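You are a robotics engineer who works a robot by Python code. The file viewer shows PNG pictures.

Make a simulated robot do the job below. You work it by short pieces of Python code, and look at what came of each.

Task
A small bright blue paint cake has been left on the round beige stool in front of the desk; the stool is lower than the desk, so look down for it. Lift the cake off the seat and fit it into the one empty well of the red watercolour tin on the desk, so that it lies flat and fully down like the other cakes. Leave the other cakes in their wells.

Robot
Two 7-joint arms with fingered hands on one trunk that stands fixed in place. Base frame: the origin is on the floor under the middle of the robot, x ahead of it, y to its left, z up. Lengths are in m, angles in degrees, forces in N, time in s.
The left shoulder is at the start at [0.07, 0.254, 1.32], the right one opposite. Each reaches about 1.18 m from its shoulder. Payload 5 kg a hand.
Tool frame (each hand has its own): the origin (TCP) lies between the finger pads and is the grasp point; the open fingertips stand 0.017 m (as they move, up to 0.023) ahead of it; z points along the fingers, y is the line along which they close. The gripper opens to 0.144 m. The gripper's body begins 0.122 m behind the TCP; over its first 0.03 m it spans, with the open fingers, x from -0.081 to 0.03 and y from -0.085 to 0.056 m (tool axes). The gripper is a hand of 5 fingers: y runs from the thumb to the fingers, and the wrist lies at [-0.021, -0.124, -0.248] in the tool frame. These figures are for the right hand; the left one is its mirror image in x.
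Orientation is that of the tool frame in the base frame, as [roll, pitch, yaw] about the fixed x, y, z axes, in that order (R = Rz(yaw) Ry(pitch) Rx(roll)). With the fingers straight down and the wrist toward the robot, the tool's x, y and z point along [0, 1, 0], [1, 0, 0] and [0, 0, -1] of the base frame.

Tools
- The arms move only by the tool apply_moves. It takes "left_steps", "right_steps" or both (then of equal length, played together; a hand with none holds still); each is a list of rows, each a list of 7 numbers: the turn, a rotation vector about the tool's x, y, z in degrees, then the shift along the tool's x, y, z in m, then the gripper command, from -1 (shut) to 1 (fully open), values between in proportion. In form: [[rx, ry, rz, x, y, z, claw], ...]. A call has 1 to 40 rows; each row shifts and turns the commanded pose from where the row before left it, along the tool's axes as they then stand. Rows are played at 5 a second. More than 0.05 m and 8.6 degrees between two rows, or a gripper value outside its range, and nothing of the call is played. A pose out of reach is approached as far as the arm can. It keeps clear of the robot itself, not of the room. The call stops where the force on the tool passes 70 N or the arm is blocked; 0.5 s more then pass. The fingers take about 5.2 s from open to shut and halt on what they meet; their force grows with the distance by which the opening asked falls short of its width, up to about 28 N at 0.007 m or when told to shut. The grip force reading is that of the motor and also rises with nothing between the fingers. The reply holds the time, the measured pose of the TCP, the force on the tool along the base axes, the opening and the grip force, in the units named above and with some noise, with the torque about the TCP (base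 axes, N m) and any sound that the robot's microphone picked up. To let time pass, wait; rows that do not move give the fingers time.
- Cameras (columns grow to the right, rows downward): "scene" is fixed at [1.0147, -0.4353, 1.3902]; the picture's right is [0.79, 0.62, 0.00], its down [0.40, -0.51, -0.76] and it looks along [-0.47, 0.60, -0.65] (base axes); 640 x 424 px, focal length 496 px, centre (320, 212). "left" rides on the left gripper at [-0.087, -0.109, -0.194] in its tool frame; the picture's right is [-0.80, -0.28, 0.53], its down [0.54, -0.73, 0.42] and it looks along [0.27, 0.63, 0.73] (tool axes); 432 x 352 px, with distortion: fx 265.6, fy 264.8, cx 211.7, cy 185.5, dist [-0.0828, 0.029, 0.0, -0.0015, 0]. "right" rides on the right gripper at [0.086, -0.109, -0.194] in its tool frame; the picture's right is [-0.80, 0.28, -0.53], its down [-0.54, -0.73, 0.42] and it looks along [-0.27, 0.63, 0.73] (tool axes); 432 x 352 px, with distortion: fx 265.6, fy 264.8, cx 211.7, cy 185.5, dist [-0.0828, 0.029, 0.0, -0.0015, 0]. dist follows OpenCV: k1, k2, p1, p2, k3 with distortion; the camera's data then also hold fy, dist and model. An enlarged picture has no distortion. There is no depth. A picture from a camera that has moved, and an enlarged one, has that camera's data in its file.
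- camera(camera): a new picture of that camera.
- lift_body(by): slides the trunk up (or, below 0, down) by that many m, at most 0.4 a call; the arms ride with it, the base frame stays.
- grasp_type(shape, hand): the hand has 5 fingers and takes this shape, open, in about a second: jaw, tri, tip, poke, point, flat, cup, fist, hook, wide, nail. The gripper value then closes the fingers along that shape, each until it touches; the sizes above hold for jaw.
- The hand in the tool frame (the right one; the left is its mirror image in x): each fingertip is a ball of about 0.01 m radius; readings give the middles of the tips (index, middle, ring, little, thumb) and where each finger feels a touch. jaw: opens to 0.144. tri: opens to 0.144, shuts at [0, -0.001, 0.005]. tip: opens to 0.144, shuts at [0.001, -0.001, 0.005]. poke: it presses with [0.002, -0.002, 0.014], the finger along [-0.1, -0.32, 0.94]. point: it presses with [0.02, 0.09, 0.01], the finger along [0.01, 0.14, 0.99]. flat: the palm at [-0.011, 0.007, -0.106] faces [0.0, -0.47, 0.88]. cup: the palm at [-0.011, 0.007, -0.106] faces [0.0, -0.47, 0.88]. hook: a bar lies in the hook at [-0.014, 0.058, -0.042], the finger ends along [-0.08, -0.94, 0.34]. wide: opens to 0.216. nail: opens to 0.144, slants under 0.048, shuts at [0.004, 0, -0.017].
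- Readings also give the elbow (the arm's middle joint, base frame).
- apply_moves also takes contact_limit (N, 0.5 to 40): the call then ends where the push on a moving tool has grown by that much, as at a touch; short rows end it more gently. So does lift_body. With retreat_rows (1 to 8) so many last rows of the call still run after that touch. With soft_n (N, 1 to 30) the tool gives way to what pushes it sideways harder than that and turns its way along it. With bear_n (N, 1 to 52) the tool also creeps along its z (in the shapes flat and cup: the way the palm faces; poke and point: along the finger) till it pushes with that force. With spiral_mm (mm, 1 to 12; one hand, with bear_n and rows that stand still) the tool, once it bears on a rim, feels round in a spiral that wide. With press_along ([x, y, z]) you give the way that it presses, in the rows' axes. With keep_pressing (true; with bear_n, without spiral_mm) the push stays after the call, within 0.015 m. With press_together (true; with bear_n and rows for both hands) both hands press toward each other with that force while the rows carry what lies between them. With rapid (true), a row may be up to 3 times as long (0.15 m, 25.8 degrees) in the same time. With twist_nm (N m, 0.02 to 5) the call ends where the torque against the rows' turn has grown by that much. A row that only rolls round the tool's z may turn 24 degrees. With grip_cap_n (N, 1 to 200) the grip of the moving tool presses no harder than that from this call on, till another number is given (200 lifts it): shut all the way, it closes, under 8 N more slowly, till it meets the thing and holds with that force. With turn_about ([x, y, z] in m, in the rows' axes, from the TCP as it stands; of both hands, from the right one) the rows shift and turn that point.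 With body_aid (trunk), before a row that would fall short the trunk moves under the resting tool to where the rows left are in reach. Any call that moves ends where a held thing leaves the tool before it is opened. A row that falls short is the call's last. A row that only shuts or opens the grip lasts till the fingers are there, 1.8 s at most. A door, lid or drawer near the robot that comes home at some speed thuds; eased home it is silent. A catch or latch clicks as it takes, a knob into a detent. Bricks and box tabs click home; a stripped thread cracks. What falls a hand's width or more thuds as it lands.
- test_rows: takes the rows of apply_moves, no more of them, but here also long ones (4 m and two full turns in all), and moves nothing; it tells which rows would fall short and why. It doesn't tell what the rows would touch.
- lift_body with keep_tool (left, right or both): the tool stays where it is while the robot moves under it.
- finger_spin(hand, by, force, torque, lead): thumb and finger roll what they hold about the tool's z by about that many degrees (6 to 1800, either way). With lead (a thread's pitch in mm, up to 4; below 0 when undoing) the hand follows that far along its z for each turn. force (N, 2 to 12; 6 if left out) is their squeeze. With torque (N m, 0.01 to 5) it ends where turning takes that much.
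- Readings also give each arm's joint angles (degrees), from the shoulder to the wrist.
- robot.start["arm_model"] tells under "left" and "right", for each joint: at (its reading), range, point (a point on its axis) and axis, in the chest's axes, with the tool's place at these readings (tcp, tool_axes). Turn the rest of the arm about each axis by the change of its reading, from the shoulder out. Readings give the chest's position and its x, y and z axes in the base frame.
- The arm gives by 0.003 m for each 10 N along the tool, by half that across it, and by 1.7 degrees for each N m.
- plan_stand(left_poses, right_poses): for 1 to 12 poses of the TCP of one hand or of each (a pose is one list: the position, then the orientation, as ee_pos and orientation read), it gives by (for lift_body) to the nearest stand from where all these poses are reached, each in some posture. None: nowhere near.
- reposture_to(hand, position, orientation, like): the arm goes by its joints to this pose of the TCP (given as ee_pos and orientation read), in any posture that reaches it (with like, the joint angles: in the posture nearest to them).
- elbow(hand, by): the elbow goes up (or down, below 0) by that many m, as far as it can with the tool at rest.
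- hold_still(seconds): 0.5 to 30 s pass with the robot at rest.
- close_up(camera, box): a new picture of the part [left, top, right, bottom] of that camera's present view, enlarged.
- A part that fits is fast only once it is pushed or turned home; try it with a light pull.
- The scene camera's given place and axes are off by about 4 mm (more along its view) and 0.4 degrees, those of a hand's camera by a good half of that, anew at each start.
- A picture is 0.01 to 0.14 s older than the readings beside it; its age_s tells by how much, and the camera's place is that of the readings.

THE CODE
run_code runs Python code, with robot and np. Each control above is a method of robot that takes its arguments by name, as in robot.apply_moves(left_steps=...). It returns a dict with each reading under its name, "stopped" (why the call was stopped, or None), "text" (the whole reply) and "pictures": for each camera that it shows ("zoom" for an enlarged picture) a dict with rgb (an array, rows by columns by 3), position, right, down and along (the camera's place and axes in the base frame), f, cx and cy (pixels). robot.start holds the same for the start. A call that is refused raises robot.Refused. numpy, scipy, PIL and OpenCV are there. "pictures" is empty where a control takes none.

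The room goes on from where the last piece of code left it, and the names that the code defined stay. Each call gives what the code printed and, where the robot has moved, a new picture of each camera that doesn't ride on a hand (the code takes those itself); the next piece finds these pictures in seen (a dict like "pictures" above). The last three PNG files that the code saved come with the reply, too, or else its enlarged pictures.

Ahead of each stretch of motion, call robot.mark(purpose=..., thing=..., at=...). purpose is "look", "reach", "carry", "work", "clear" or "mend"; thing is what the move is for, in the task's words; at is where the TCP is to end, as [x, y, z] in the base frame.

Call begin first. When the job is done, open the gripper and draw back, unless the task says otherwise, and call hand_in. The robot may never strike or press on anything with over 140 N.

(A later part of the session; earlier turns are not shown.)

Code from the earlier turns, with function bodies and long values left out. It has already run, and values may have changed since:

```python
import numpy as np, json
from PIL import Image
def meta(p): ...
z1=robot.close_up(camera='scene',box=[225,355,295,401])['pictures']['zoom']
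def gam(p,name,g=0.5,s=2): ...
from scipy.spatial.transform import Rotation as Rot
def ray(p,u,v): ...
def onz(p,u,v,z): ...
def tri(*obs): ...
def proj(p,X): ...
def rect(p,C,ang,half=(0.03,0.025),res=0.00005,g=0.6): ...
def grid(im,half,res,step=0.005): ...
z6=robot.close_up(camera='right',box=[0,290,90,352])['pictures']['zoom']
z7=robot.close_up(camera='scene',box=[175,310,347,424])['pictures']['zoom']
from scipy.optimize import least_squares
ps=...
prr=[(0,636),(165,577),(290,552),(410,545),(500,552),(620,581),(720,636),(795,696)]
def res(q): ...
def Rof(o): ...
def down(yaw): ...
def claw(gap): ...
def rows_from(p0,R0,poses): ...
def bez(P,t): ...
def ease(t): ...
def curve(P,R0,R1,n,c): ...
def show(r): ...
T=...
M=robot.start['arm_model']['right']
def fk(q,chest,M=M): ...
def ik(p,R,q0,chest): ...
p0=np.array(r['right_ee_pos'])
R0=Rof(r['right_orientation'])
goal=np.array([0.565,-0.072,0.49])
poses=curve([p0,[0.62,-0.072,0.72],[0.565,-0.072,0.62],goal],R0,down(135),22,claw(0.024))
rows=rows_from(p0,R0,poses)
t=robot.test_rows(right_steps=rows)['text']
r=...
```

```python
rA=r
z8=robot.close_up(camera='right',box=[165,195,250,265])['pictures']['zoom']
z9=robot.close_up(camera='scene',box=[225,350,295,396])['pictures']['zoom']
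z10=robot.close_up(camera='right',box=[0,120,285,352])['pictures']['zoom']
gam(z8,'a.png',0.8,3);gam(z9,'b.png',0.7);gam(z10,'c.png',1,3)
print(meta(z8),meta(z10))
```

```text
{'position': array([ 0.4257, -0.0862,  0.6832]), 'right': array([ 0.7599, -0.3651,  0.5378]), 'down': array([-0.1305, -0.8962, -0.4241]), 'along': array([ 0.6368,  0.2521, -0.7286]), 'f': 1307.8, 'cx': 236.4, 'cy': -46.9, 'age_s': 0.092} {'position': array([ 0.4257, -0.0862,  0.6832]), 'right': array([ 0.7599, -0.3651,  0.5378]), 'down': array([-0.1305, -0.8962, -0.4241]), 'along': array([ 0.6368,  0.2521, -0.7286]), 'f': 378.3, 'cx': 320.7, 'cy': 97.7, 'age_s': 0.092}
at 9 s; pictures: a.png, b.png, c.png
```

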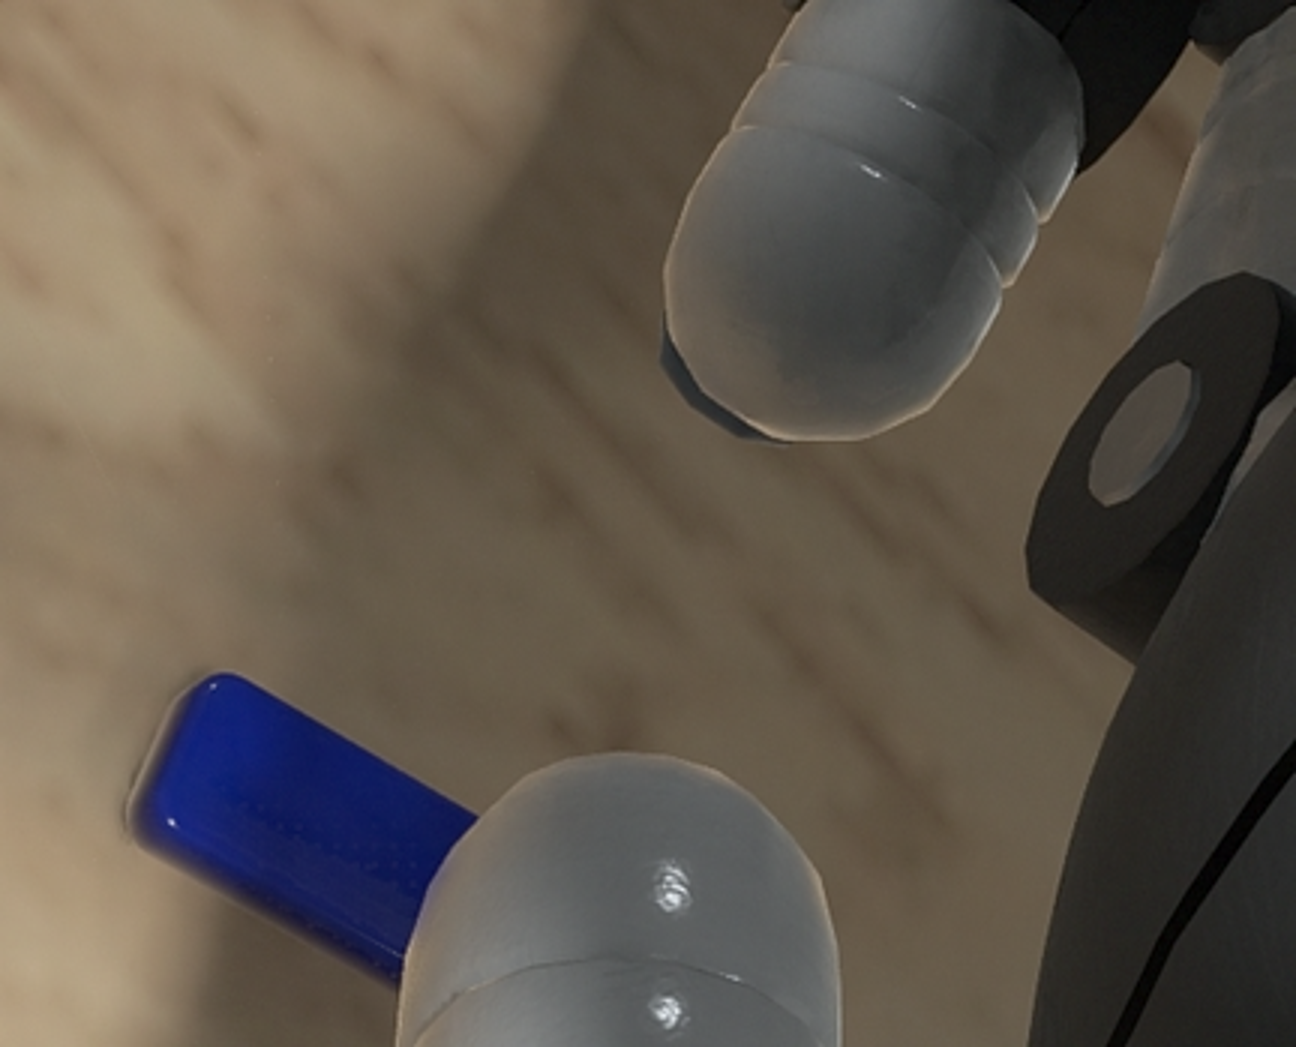

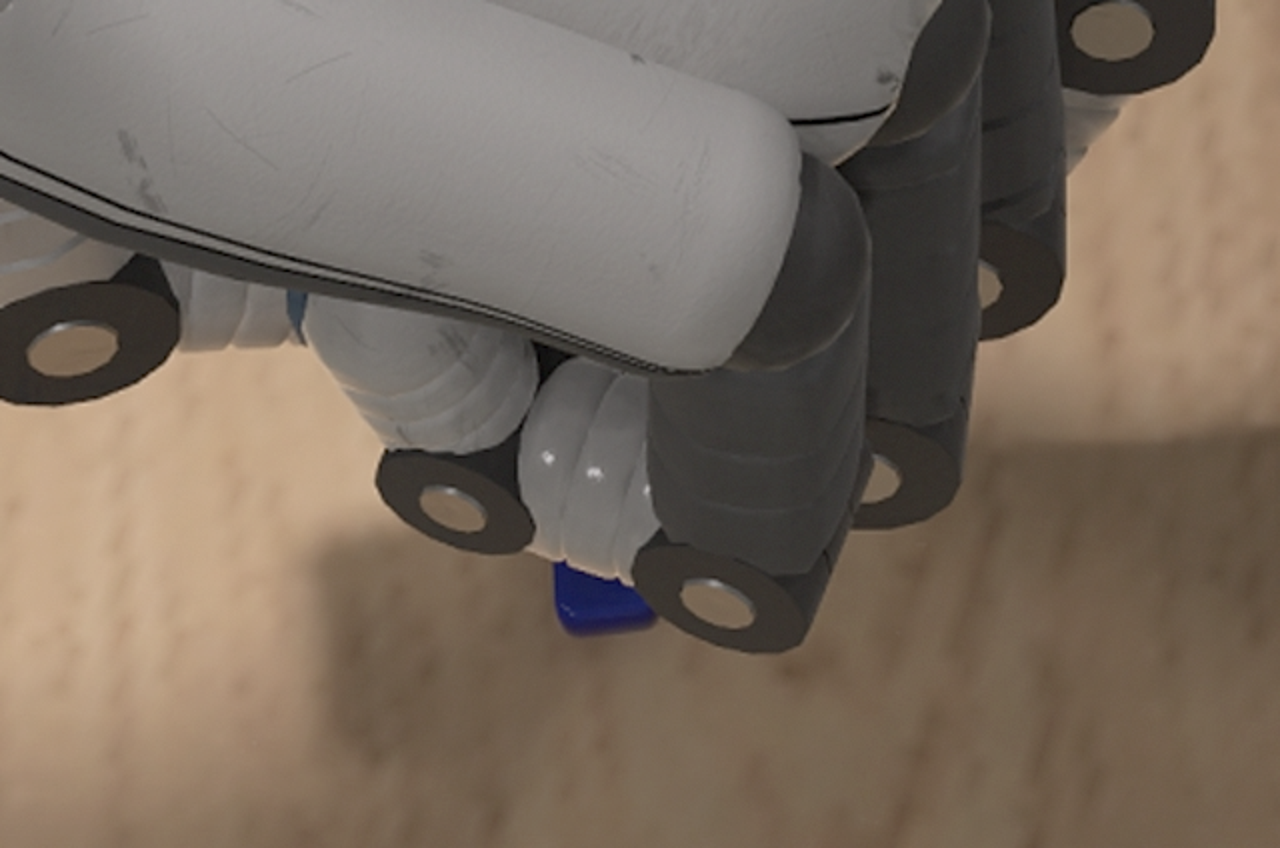

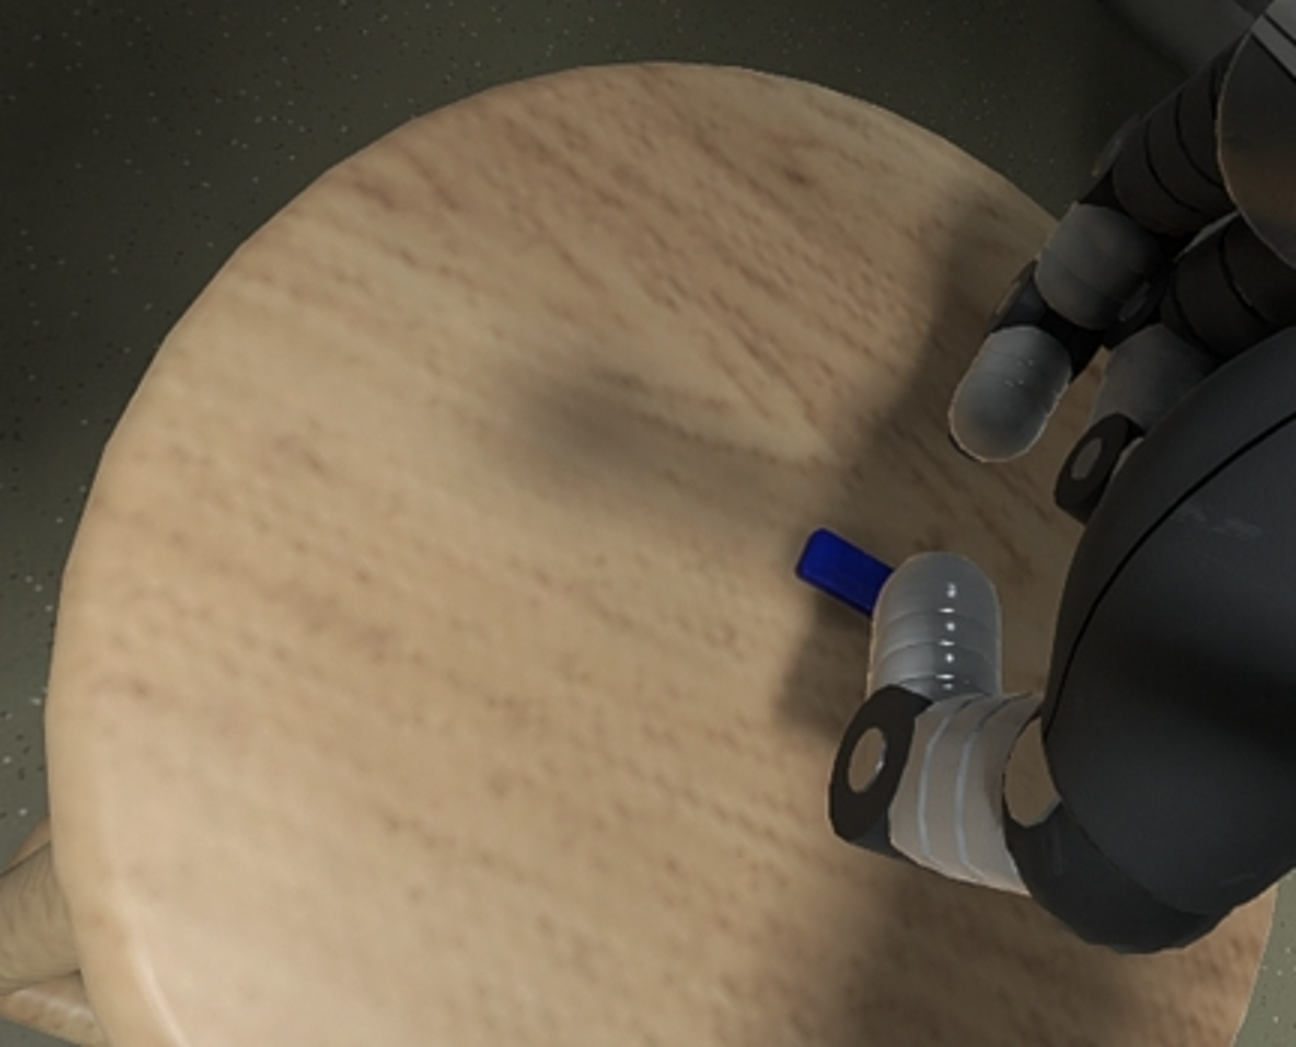

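```python
print('end',tri((z1,301,152),(z8,190/3,752/3)))
print('knot',tri((z7,929/2,303/2),(z10,793/3,176/3)))
print('knot2',tri((z7,699/2,566/2),(z8,610/3,725/3)))
def toolpts(r,P): return Rof(r['right_orientation']).apply(P)+np.array(r['right_ee_pos'])
tips=toolpts(rA,rA['right_fingertips']);print(tips[[0,4]],proj(z8,tips[[0,4]])*3)
def sphere(p,pts,s):
    D=np.array([ray(p,(u+0.5)/s-0.5,(v+0.5)/s-0.5)[1] for u,v in pts]);n=np.linalg.lstsq(D,np.ones(len(D)),rcond=None)[0]
    c=1/np.linalg.norm(n);return n*c,np.sqrt(1-c*c)
for t,pts in zip(tips[[0,4]],[[(678,215),(664,275),(672,335),(705,392),(770,436),(855,440),(930,410)],[(430,887),(470,825),(530,772),(620,751),(690,762),(760,805),(820,880)]]):
    d,sn=sphere(z8,pts,3);L=np.linalg.norm(t-z8['position']);e=z8['position']+d*L-t
    print('rad',sn*L,'err',e,e@z8['right'],e@z8['down'],proj(z8,z8['position']+d*L)*3)
pz=[(670,62),(540,76),(415,118),(245,240),(165,340),(105,450),(62,590),(45,720),(52,850),(90,980),(800,80),(900,120),(1000,180),(1275,910),(1250,1010)]
def res(q):
    c=q[:2];z=q[2];r=q[3]
    return [np.linalg.norm(onz(z7,u/2,v/2,z)[:2]-c)-r for u,v in ps]+[np.linalg.norm(onz(z6,u/2,v/2,z)[:2]-c)-r for u,v in prr]+[np.linalg.norm(onz(z10,u/3,v/3,z)[:2]-c)-r for u,v in pz]
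s=least_squares(res,[0.57,-0.07,0.45,0.14]);print(s.x,np.round(s.fun*1000,1))
for z in (0.435,0.44,0.445,0.45,0.455): print(z,onz(z8,190/3,752/3,z),onz(z1,301,152,z))
h=(0.02,0.025)
Cc=onz(z1,302,207,0.447)
Image.fromarray(np.hstack([grid(rect(p,Cc,45,h,0.00007),h,0.00007) for p in (z1,z8)])).save('a.png')
```

```text
end (array([ 0.5568, -0.0615,  0.4511]), [0.0003, 0.0003])
knot (array([0.5917, 0.0358, 0.4461]), [0.0014, 0.0014])
knot2 (array([ 0.5945, -0.0686,  0.4431]), [0.0007, 0.0007])
[[ 0.5768 -0.0524  0.5053]
 [ 0.5457 -0.0855  0.5071]] [[822.9478 284.5687]
 [636.0067 976.9791]]
rad 0.00969206630342773 err [0.0001 0.0002 0.0001] 0.00011150613059938164 -0.0002486518275238321 [[824.8028 280.3638]]
rad 0.011039064163478319 err [-0.0003  0.0007 -0.0002] -0.000623560964018439 -0.0004902033434120832 [[624.1204 966.9102]]
[ 0.5669 -0.0704  0.44    0.1472] [-0.9 -0.4 -0.3 -0.1 -0.9  0.2 -0.7 -0.7 -1.3 -2.2 -2.3 -2.8 -2.8 -2.6
  0.1  2.8  2.2  2.   1.5  0.8  0.3 -0.2 -1.7 -2.1  1.7  1.1  1.1  0.9
  0.6  0.7  0.5  0.6  0.6 -0.4  2.   0.5  0.2  0.8  1.1]
0.435 [ 0.566  -0.0595  0.435 ] [ 0.5489 -0.0553  0.435 ]
0.44 [ 0.5632 -0.06    0.44  ] [ 0.5513 -0.0573  0.44  ]
0.445 [ 0.5603 -0.0606  0.445 ] [ 0.5538 -0.0593  0.445 ]
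0.45 [ 0.5575 -0.0611  0.45  ] [ 0.5562 -0.0613  0.45  ]
0.455 [ 0.5547 -0.0616  0.455 ] [ 0.5586 -0.0633  0.455 ]
at 9 s; pictures: a.png
```

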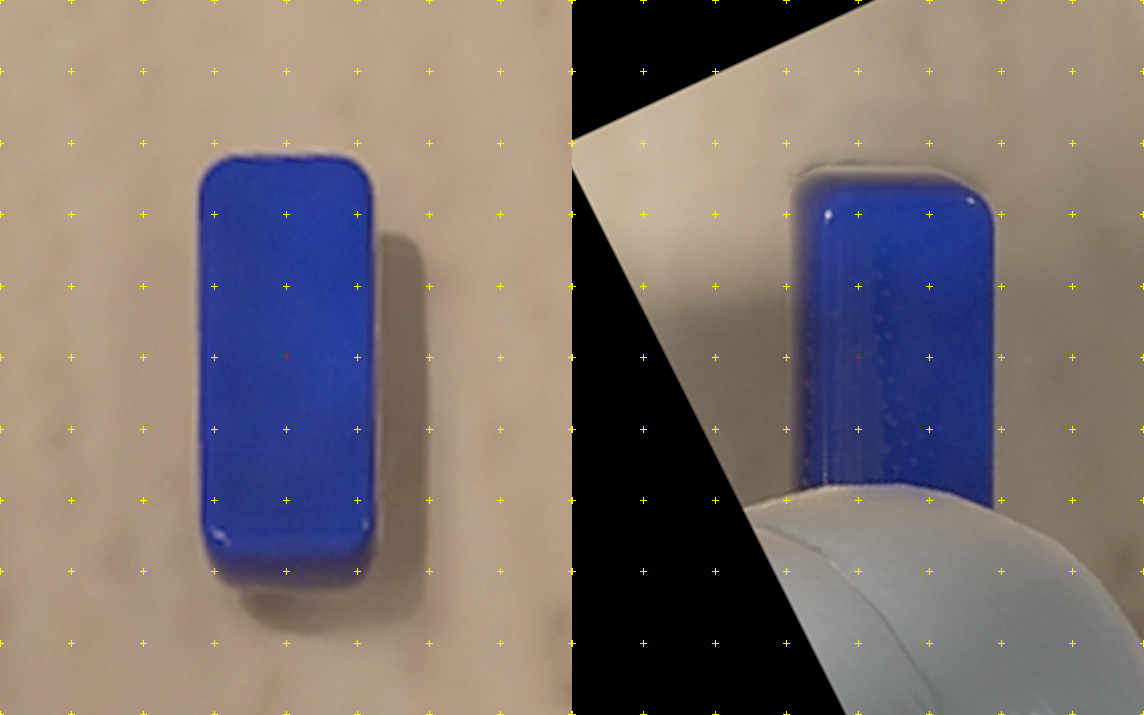

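```python
def go(r,goal,Rg,n,c,via=(),**kw):
    p0=np.array(r['right_ee_pos']);R0=Rof(r['right_orientation'])
    return robot.apply_moves(right_steps=rows_from(p0,R0,curve([p0,*via,goal],R0,Rg,n,c)),**kw)
robot.mark(purpose='reach',thing='blue paint cake',at=[0.5692,-0.072,0.439])
c=claw(0.024)
p0=np.array(r['right_ee_pos']);R0=Rof(r['right_orientation'])
poses=[]
for i,z in enumerate([0.484,0.477,0.470,0.463,0.457,0.452,0.449,0.4465,0.4445,0.443,0.4415,0.440,0.4385,0.437,0.4355,0.434,0.4325,0.431]):
    t=min(1,(i+1)/4)
    poses.append(([*(p0[:2]*(1-t)+t*np.array([0.5692,-0.072])),z],R0*Rot.from_rotvec((R0.inv()*down(135)).as_rotvec()*t),c))
r=robot.apply_moves(right_steps=rows_from(p0,R0,poses),contact_limit=2.5);show(r)
rB=r
z11=robot.close_up(camera='right',box=[170,195,255,265])['pictures']['zoom'];gam(z11,'a.png',0.8,3)
```

```text
stopped stopped in row 13 (right hand): the force on the tool changed by as much as was asked; the commanded pose now lies on the row's line, as far along as the tool got
time_s 12.3
right_ee_pos [0.5682, -0.0722, 0.4441]
right_orientation [-179.8, -0.2, 135.0]
right_contact_force [-0.1, 0.4, 1.3]
right_wrist_torque [0.02, -0.01, 0.02]
right_finger_gap 0.0242
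right_grip_force 0.0
right_fingertips [[0.0024, 0.0214, -0.0165], [-0.0123, -0.005, -0.0675], [-0.0352, -0.0097, -0.0775], [-0.0512, -0.0129, -0.0876], [0.0026, -0.0233, -0.0176]]
right_joint angles [12.7, 29.6, -49.6, 94.1, 29.2, -43.5, -0.1]
chest position [0.0049, 0.0032, 1.1988]
* right_touch [[0.0093, 0.0164, -0.0051], None, None, None, None]
* right joints allow a turn about the tool's z of [80.0, -190.0]
* stopped in row 13 (right hand) the force on the tool changed by as much as was asked; the commanded pose now lies on the row's line, as far along as the tool got
at 12 s; pictures: scene, a.png
```

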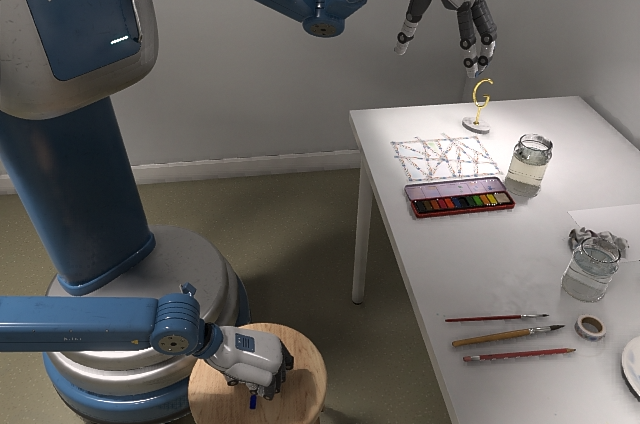

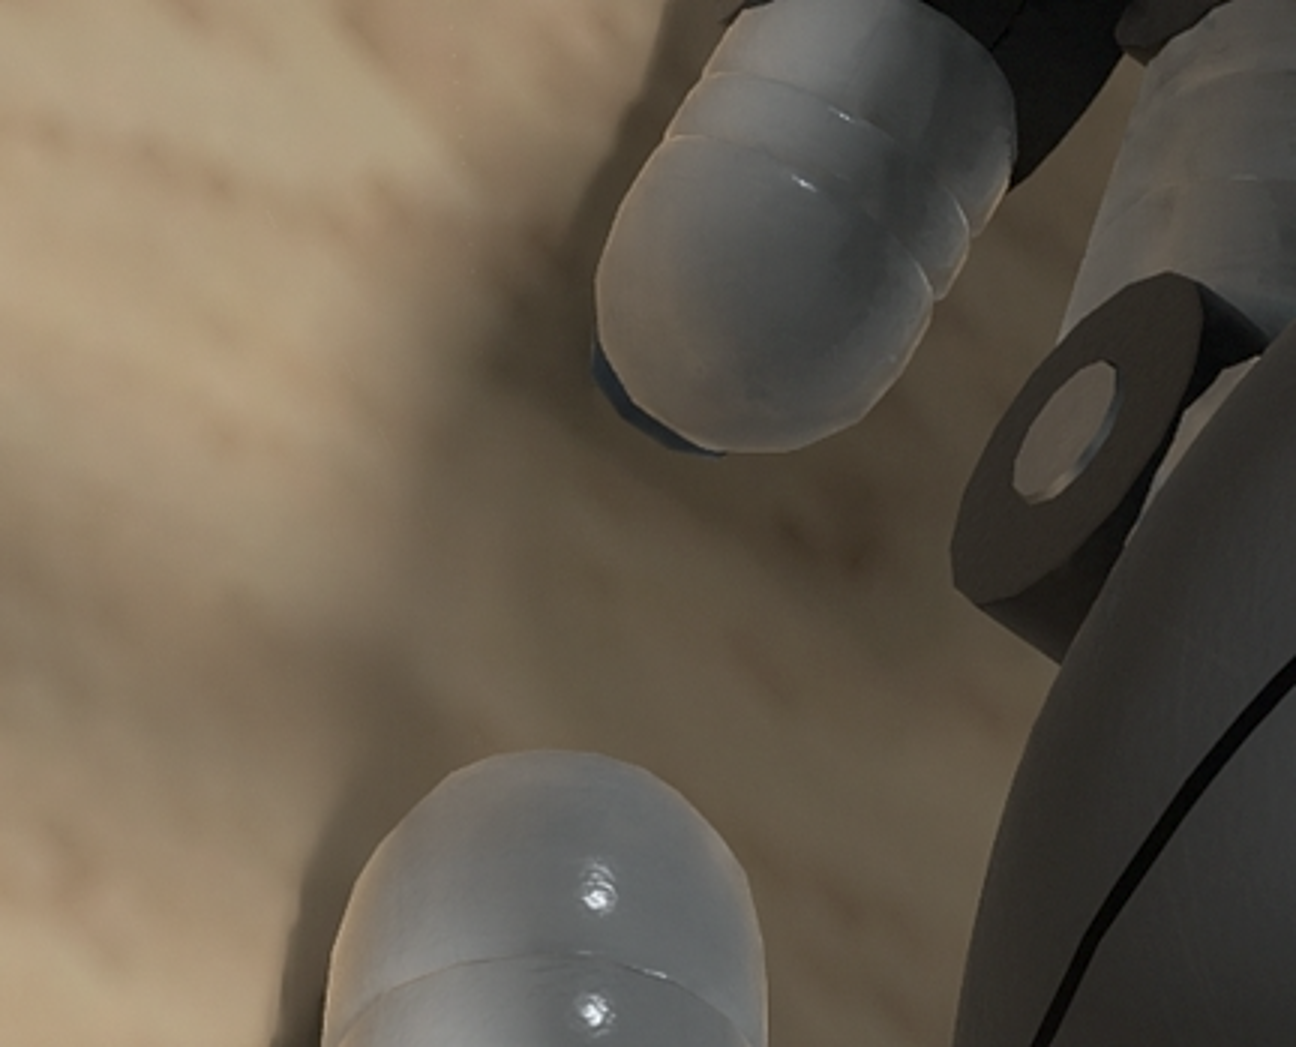

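```python
print(r['text'])
z12=robot.close_up(camera='scene',box=[215,368,300,424])['pictures']['zoom'];gam(z12,'a.png',0.7)
z13=robot.close_up(camera='scene',box=[175,310,347,424])['pictures']['zoom'];gam(z13,'b.png',0.8)
pr2=robot.camera(camera='right')['pictures']['right'];gam(pr2,'r.png',0.8)
```

```text
time_s: 12.3
left_ee_pos: [0.6174, 0.4547, 0.9843]
left_orientation: [-179.9, 0.1, 90.0]
left_contact_force: [1.0, -0.1, -0.4]
left_wrist_torque: [-0.01, 0.0, -0.03]
left_finger_gap: 0.1436
left_grip_force: 0.1
left_shape: jaw
left_fingertips: [[-0.0084, 0.0817, 0.0053], [0.016, 0.0826, 0.0056], [0.0389, 0.0828, -0.0004], [0.0609, 0.0803, -0.0262], [-0.0003, -0.0836, 0.0028]]
left_joint angles: [20.7, 52.6, 6.2, 125.6, 53.2, -100.2, 24.6]
left_elbow: [0.2034, 0.6263, 0.9475]
right_ee_pos: [0.5682, -0.0722, 0.4441]
right_orientation: [-179.8, -0.2, 135.0]
right_contact_force: [-0.1, 0.4, 1.3]
right_wrist_torque: [0.02, -0.01, 0.02]
right_finger_gap: 0.0242
right_grip_force: 0.0
right_shape: nail
right_fingertips: [[0.0024, 0.0214, -0.0165], [-0.0123, -0.005, -0.0675], [-0.0352, -0.0097, -0.0775], [-0.0512, -0.0129, -0.0876], [0.0026, -0.0233, -0.0176]]
right_touch: [[0.0093, 0.0164, -0.0051], -, -, -, -]
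right_joint angles: [12.7, 29.6, -49.6, 94.1, 29.2, -43.5, -0.1]
right_elbow: [0.1839, -0.4611, 0.7965]
right joints allow a turn about the tool's z of: [80.0, -190.0]
trunk travel left (down, up): [-0.298, 0.642]
chest position: [0.0049, 0.0032, 1.1988]
chest axes: [[1.0, 0.0, -0.0039], [0.0, 1.0, -0.0014], [0.0039, 0.0014, 1.0]]
stopped in row 13 (right hand): the force on the tool changed by as much as was asked; the commanded pose now lies on the row's line, as far along as the tool got
at 12 s; pictures: a.png, b.png, r.png
```

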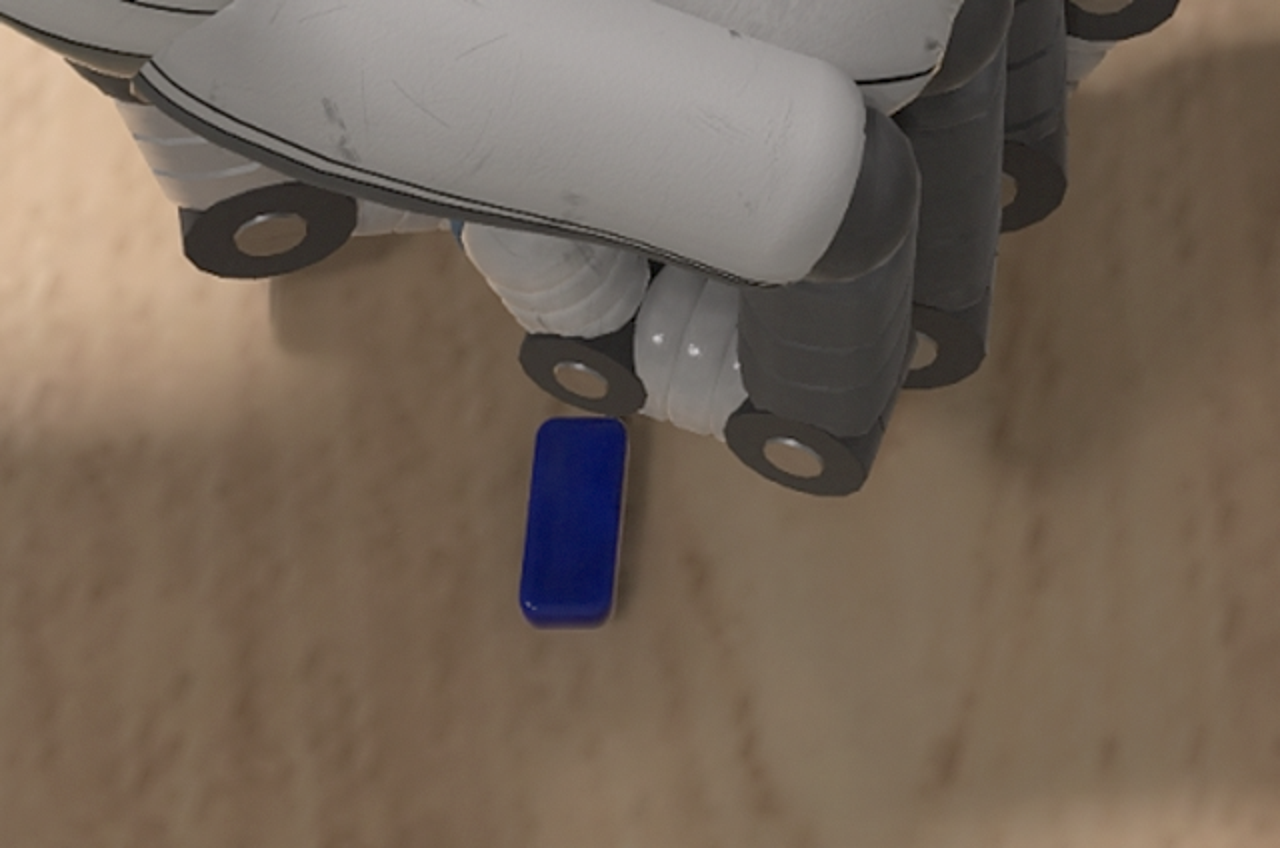

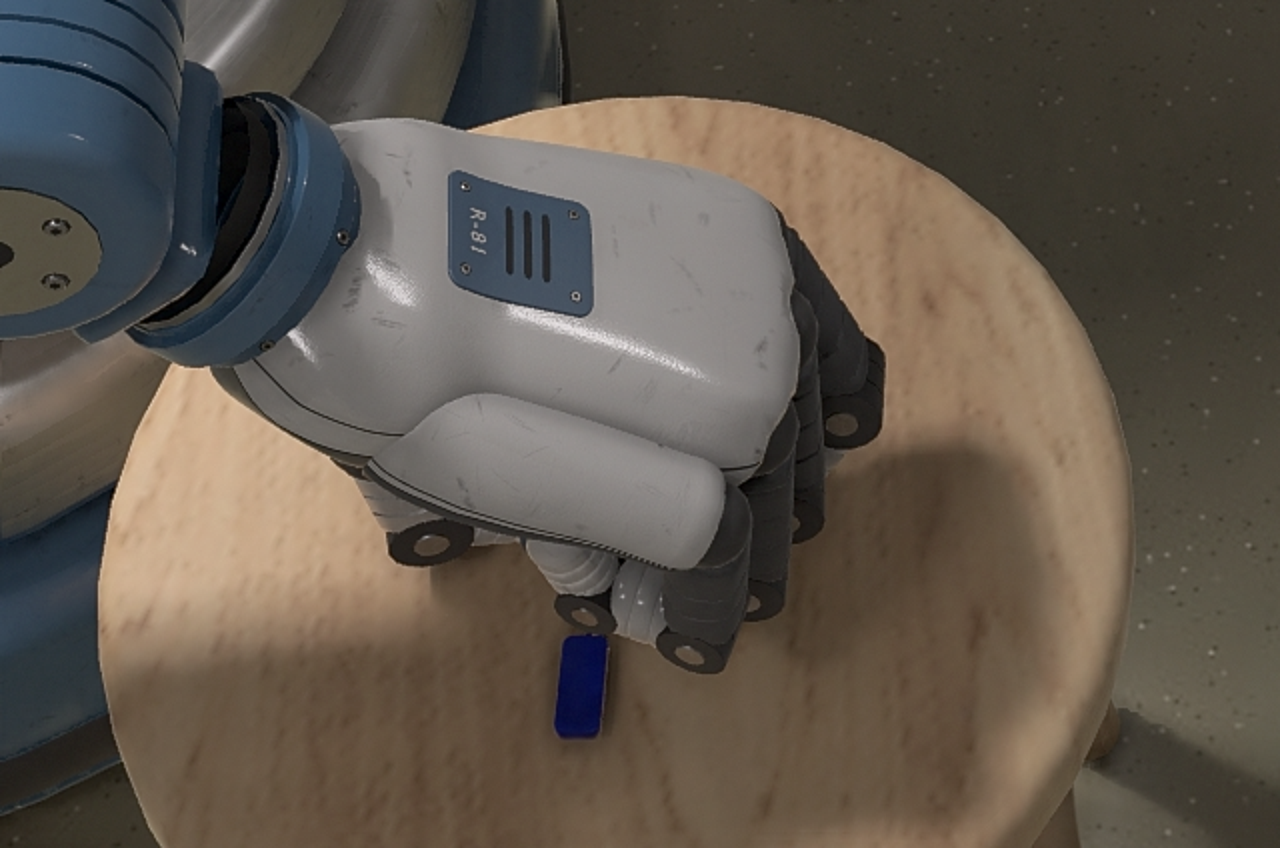

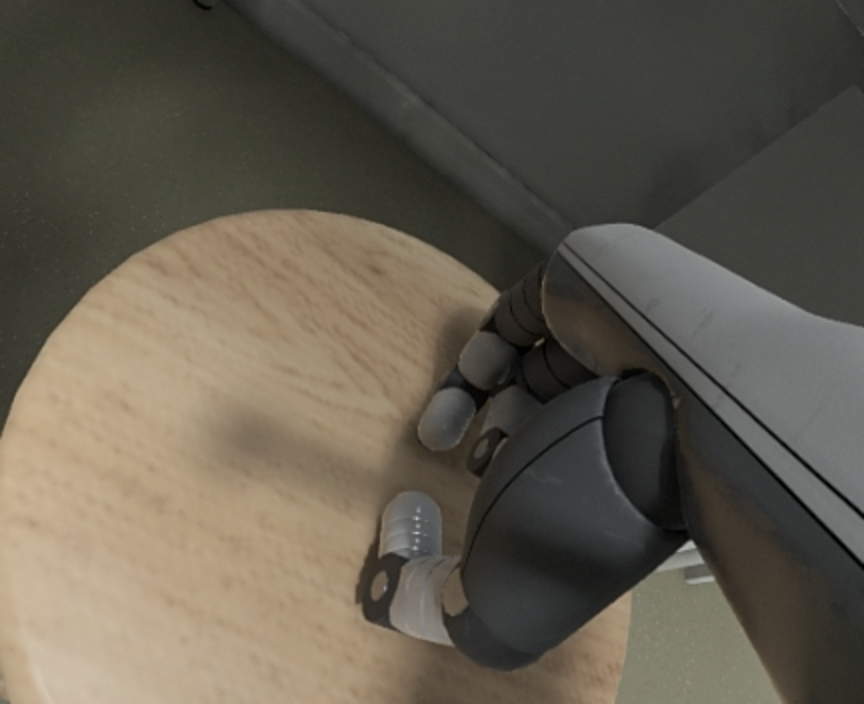

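```python
print('knot2',tri((z11,835/3,540/3),(z8,610/3,725/3)))
z14=robot.close_up(camera='right',box=[0,100,285,332])['pictures']['zoom']
z15=robot.close_up(camera='scene',box=[225,384,285,424])['pictures']['zoom']
h=(0.035,0.03)
Cc=np.array([0.564,-0.0715,0.4495])
ims=[grid(rect(p,Cc,45,h,0.00011),h,0.00011) for p in (z8,z11)]
Image.fromarray(np.hstack(ims)).save('a.png')
h=(0.015,0.022)
C1=onz(z1,302,207,0.456);C2=onz(z12,574/2,515/2,0.456);print(C1,C2,C2-C1)
Image.fromarray(np.hstack([grid(rect(z1,C1,45,h,0.00006),h,0.00006),grid(rect(z15,C2,37,h,0.00006),h,0.00006)])).save('b.png')
def intool(r,X): return Rof(r['right_orientation']).inv().apply(np.array(X)-np.array(r['right_ee_pos']))
def camtool(r,p):
    R=Rof(r['right_orientation']).inv();q=dict(p);q['position']=intool(r,p['position'])
    for k in ('right','down','along'): q[k]=R.apply(p[k])
    return q
o,d=ray(camtool(rA,z10),868/3,760/3)
for x in (0.012,0.014,0.016): print('thumb hinge',o+d*(x-o[0])/d[0])
z16=robot.close_up(camera='right',box=[160,170,300,330])['pictures']['zoom'];gam(z16,'c.png',0.7,3)
```

```text
knot2 (array([ 0.5997, -0.0675,  0.4362]), [0.0001, 0.0001])
[ 0.569  -0.0737  0.456 ] [ 0.5985 -0.1192  0.456 ] [ 0.0295 -0.0455  0.    ]
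thumb hinge [ 0.012  -0.055  -0.0285]
thumb hinge [ 0.014  -0.0565 -0.0329]
thumb hinge [ 0.016  -0.0579 -0.0374]
at 12 s; pictures: a.png, b.png, c.png
```

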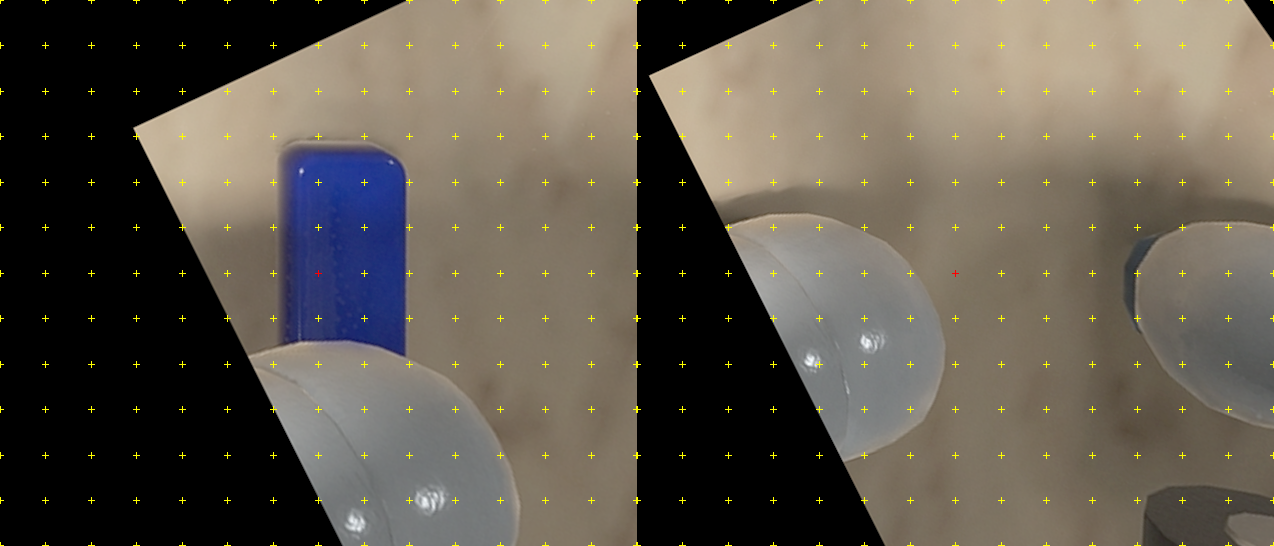

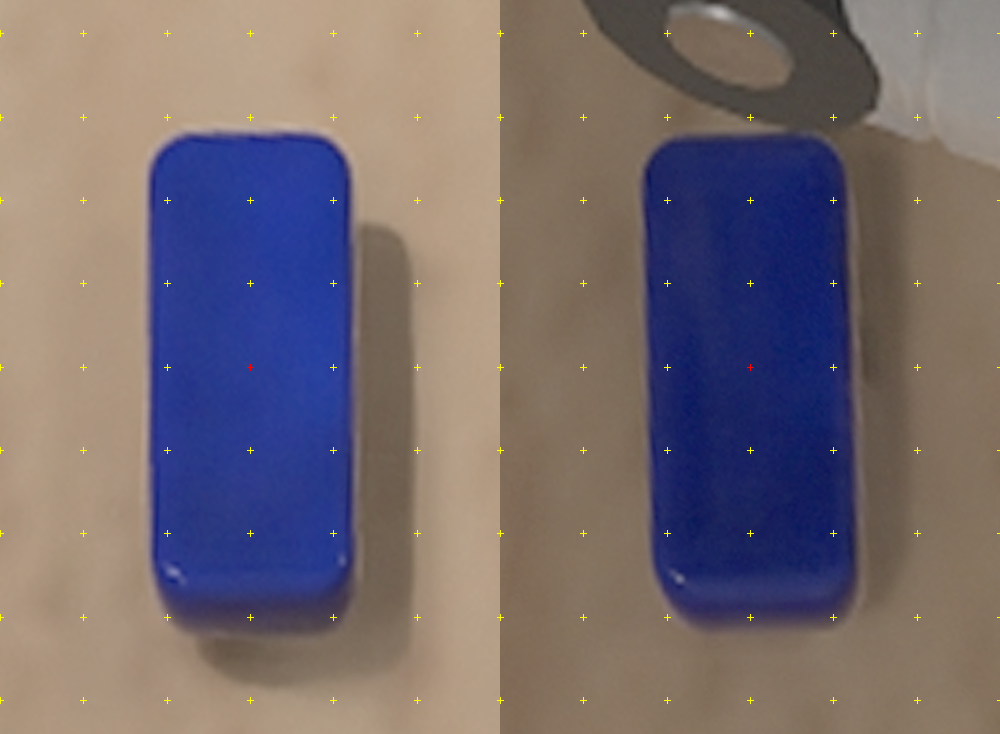

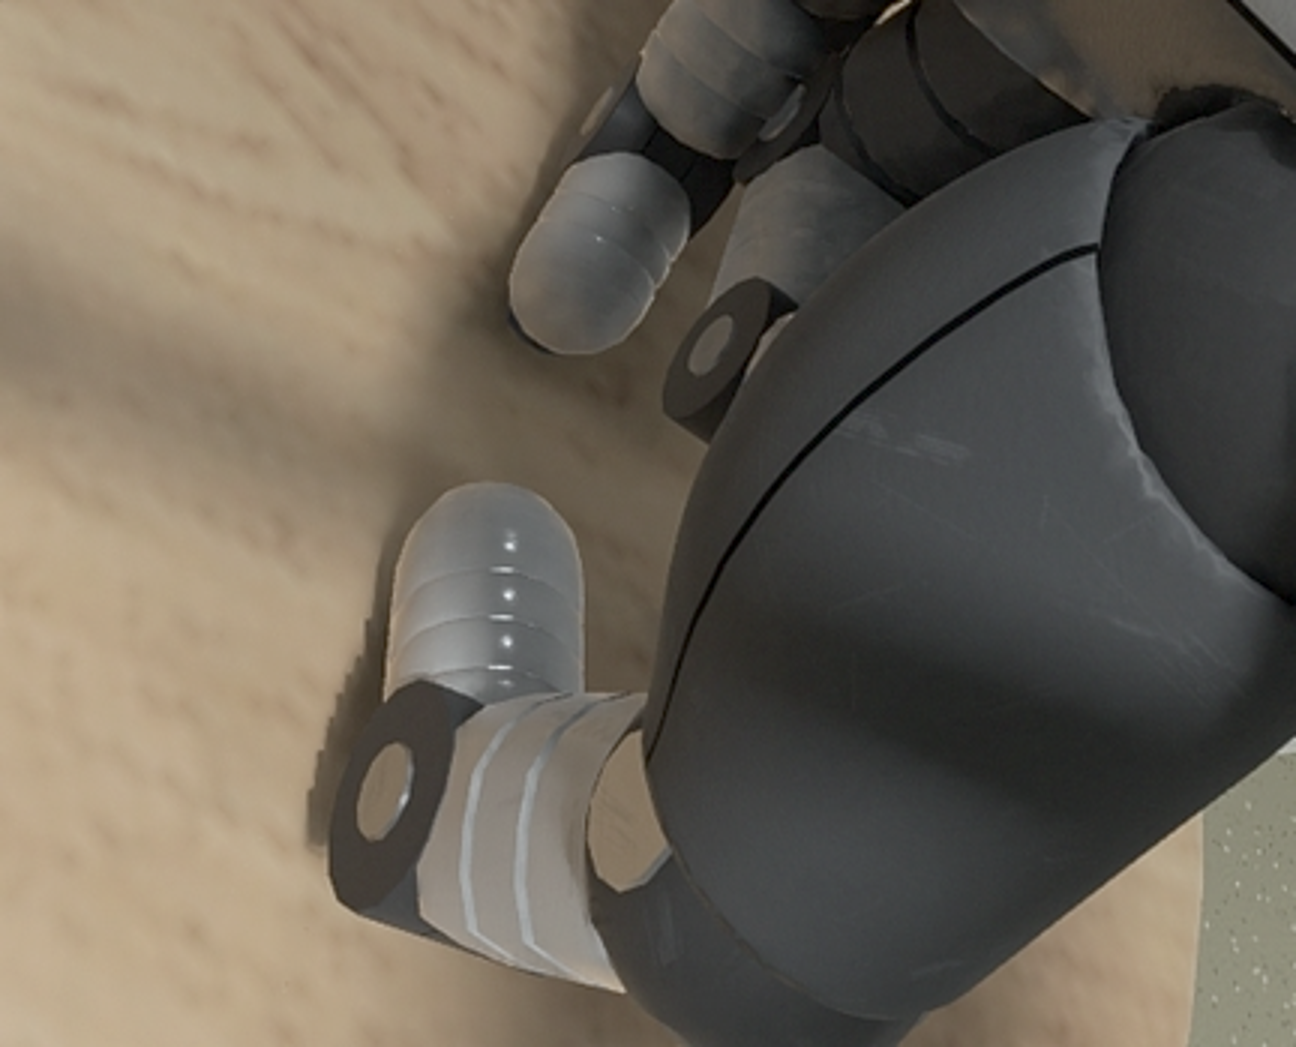

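```python
def dirv(a): return np.array([np.cos(np.radians(a)),np.sin(np.radians(a)),0])
yaw=128.7
cake=np.array([0.5934,-0.117,0.456])
goal=cake-0.0033*dirv(yaw)+0.0005*dirv(yaw-90);goal[2]=0.461
robot.mark(purpose='mend',thing='blue paint cake',at=[float(v) for v in goal])
p0=np.array(r['right_ee_pos'])
poses=curve([p0,p0+[0,0,0.022],p0+[0.004,-0.006,0.026],goal+[0,0,0.008],goal],down(135),down(yaw),9,claw(0.024))
r=robot.apply_moves(right_steps=rows_from(p0,down(135),poses));show(r);rC=r
z17=robot.close_up(camera='right',box=[170,195,255,265])['pictures']['zoom'];gam(z17,'a.png',0.8,2)
h=(0.03,0.025)
Image.fromarray(grid(rect(z17,cake,yaw-90,h,0.00007),h,0.00007)).save('b.png')
```

```text
stopped None
time_s 14.4
right_ee_pos [0.5975, -0.118, 0.4603]
right_orientation [-179.6, -0.4, 129.0]
right_contact_force [-0.4, -0.2, 0.7]
right_wrist_torque [0.01, 0.0, 0.01]
right_finger_gap 0.0241
right_grip_force 0.0
right_fingertips [[0.0024, 0.0214, -0.0165], [-0.0123, -0.005, -0.0675], [-0.0352, -0.0097, -0.0775], [-0.0512, -0.0129, -0.0876], [0.0026, -0.0233, -0.0176]]
right_joint angles [12.5, 31.9, -45.8, 94.9, 29.7, -44.7, 3.2]
chest position [0.0051, 0.0029, 1.1988]
* right joints allow a turn about the tool's z of [90.0, -190.0]
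at 14 s; pictures: scene, a.png, b.png
```

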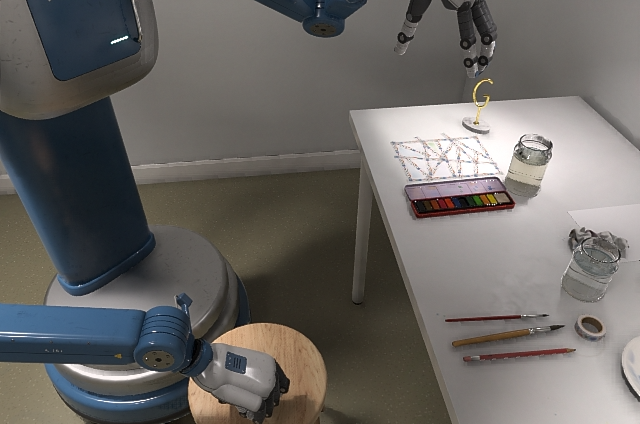

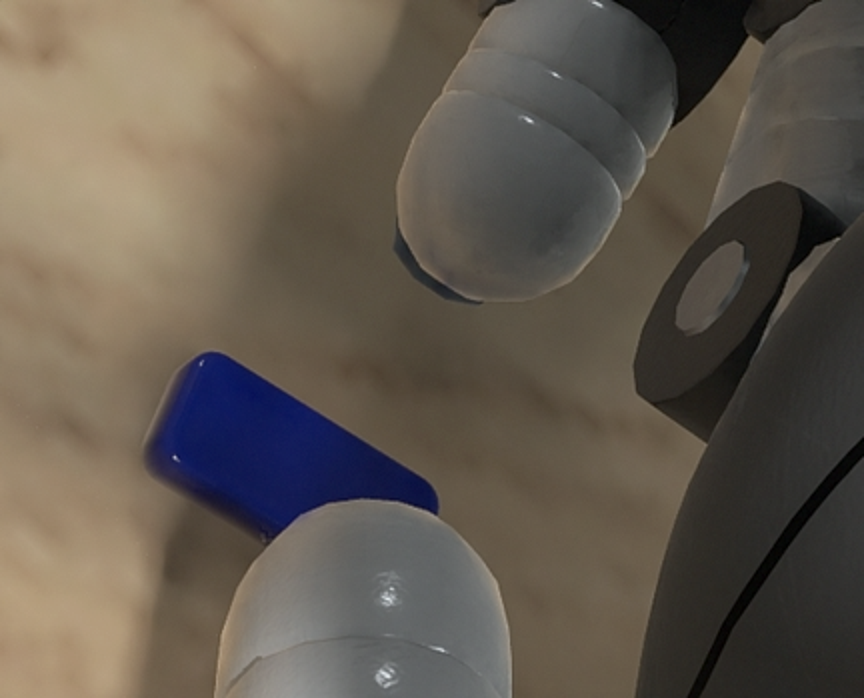

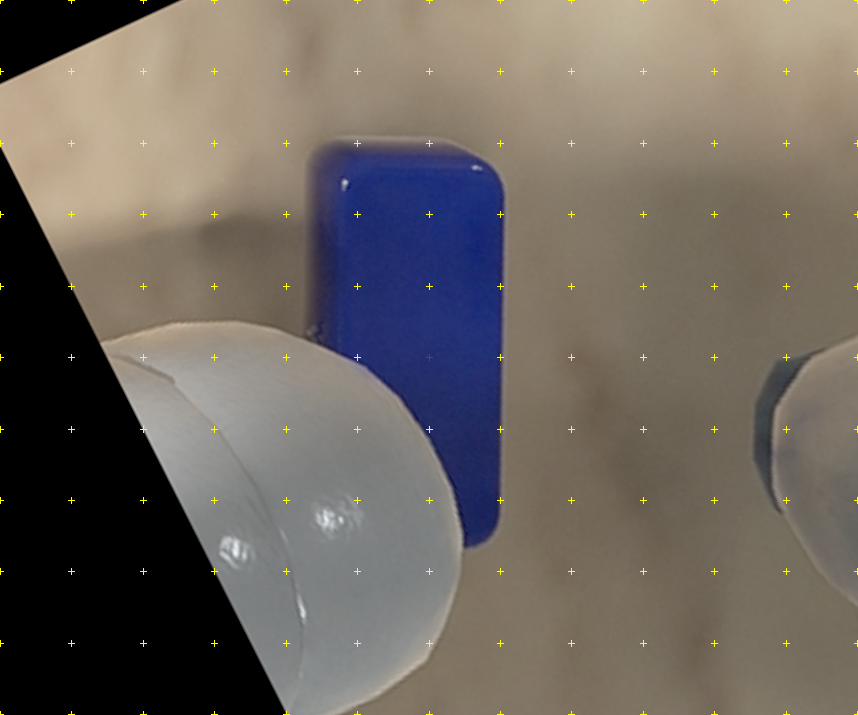

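```python
def rel(r,ds,c,dR=None,**kw):
    """ds: cumulative base-frame offsets per row; dR: total tool-frame turn (deg), spread over the rows"""
    R0=Rof(r['right_orientation']);n=len(ds);dR=np.zeros(3) if dR is None else np.array(dR,float)
    cs=c if hasattr(c,'__len__') else [c]*n
    poses=[(np.array(d,float),R0*Rot.from_rotvec(dR*(i+1)/n,degrees=True),cs[i]) for i,d in enumerate(ds)]
    return robot.apply_moves(right_steps=rows_from(np.zeros(3),R0,poses),**kw)
def turn_to(r,R): return (Rof(r['right_orientation']).inv()*R).as_rotvec(degrees=True)
robot.mark(purpose='reach',thing='blue paint cake',at=[0.5943,-0.1192,0.444])
r=rel(r,[[-0.0018,-0.0005,-0.003],[-0.003,-0.0008,-0.006],[-0.003,-0.0008,-0.009],[-0.003,-0.0008,-0.0115]],claw(0.024),turn_to(r,down(128.2)));show(r);rD=r
z18=robot.close_up(camera='right',box=[170,195,255,265])['pictures']['zoom'];gam(z18,'a.png',0.8,2)
mid=toolpts(r,[0.0025,-0.0003,-0.007]);mid[2]=0.4555
Image.fromarray(grid(rect(z18,mid,r['right_orientation'][2]-90,h,0.00007),h,0.00007)).save('b.png')
```

```text
stopped None
time_s 15.6
right_ee_pos [0.5937, -0.121, 0.4479]
right_orientation [179.7, 0.1, 127.8]
right_contact_force [-0.7, -0.1, 0.9]
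right_wrist_torque [0.03, -0.02, -0.01]
right_finger_gap 0.0241
right_grip_force 0.0
right_fingertips [[0.0024, 0.0214, -0.0165], [-0.0123, -0.005, -0.0675], [-0.0352, -0.0097, -0.0775], [-0.0512, -0.0129, -0.0876], [0.0026, -0.0233, -0.0176]]
right_joint angles [11.1, 31.3, -45.3, 94.0, 27.6, -42.9, 4.1]
chest position [0.0051, 0.003, 1.1988]
* right joints allow a turn about the tool's z of [80.0, -200.0]
at 16 s; pictures: scene, a.png, b.png
```

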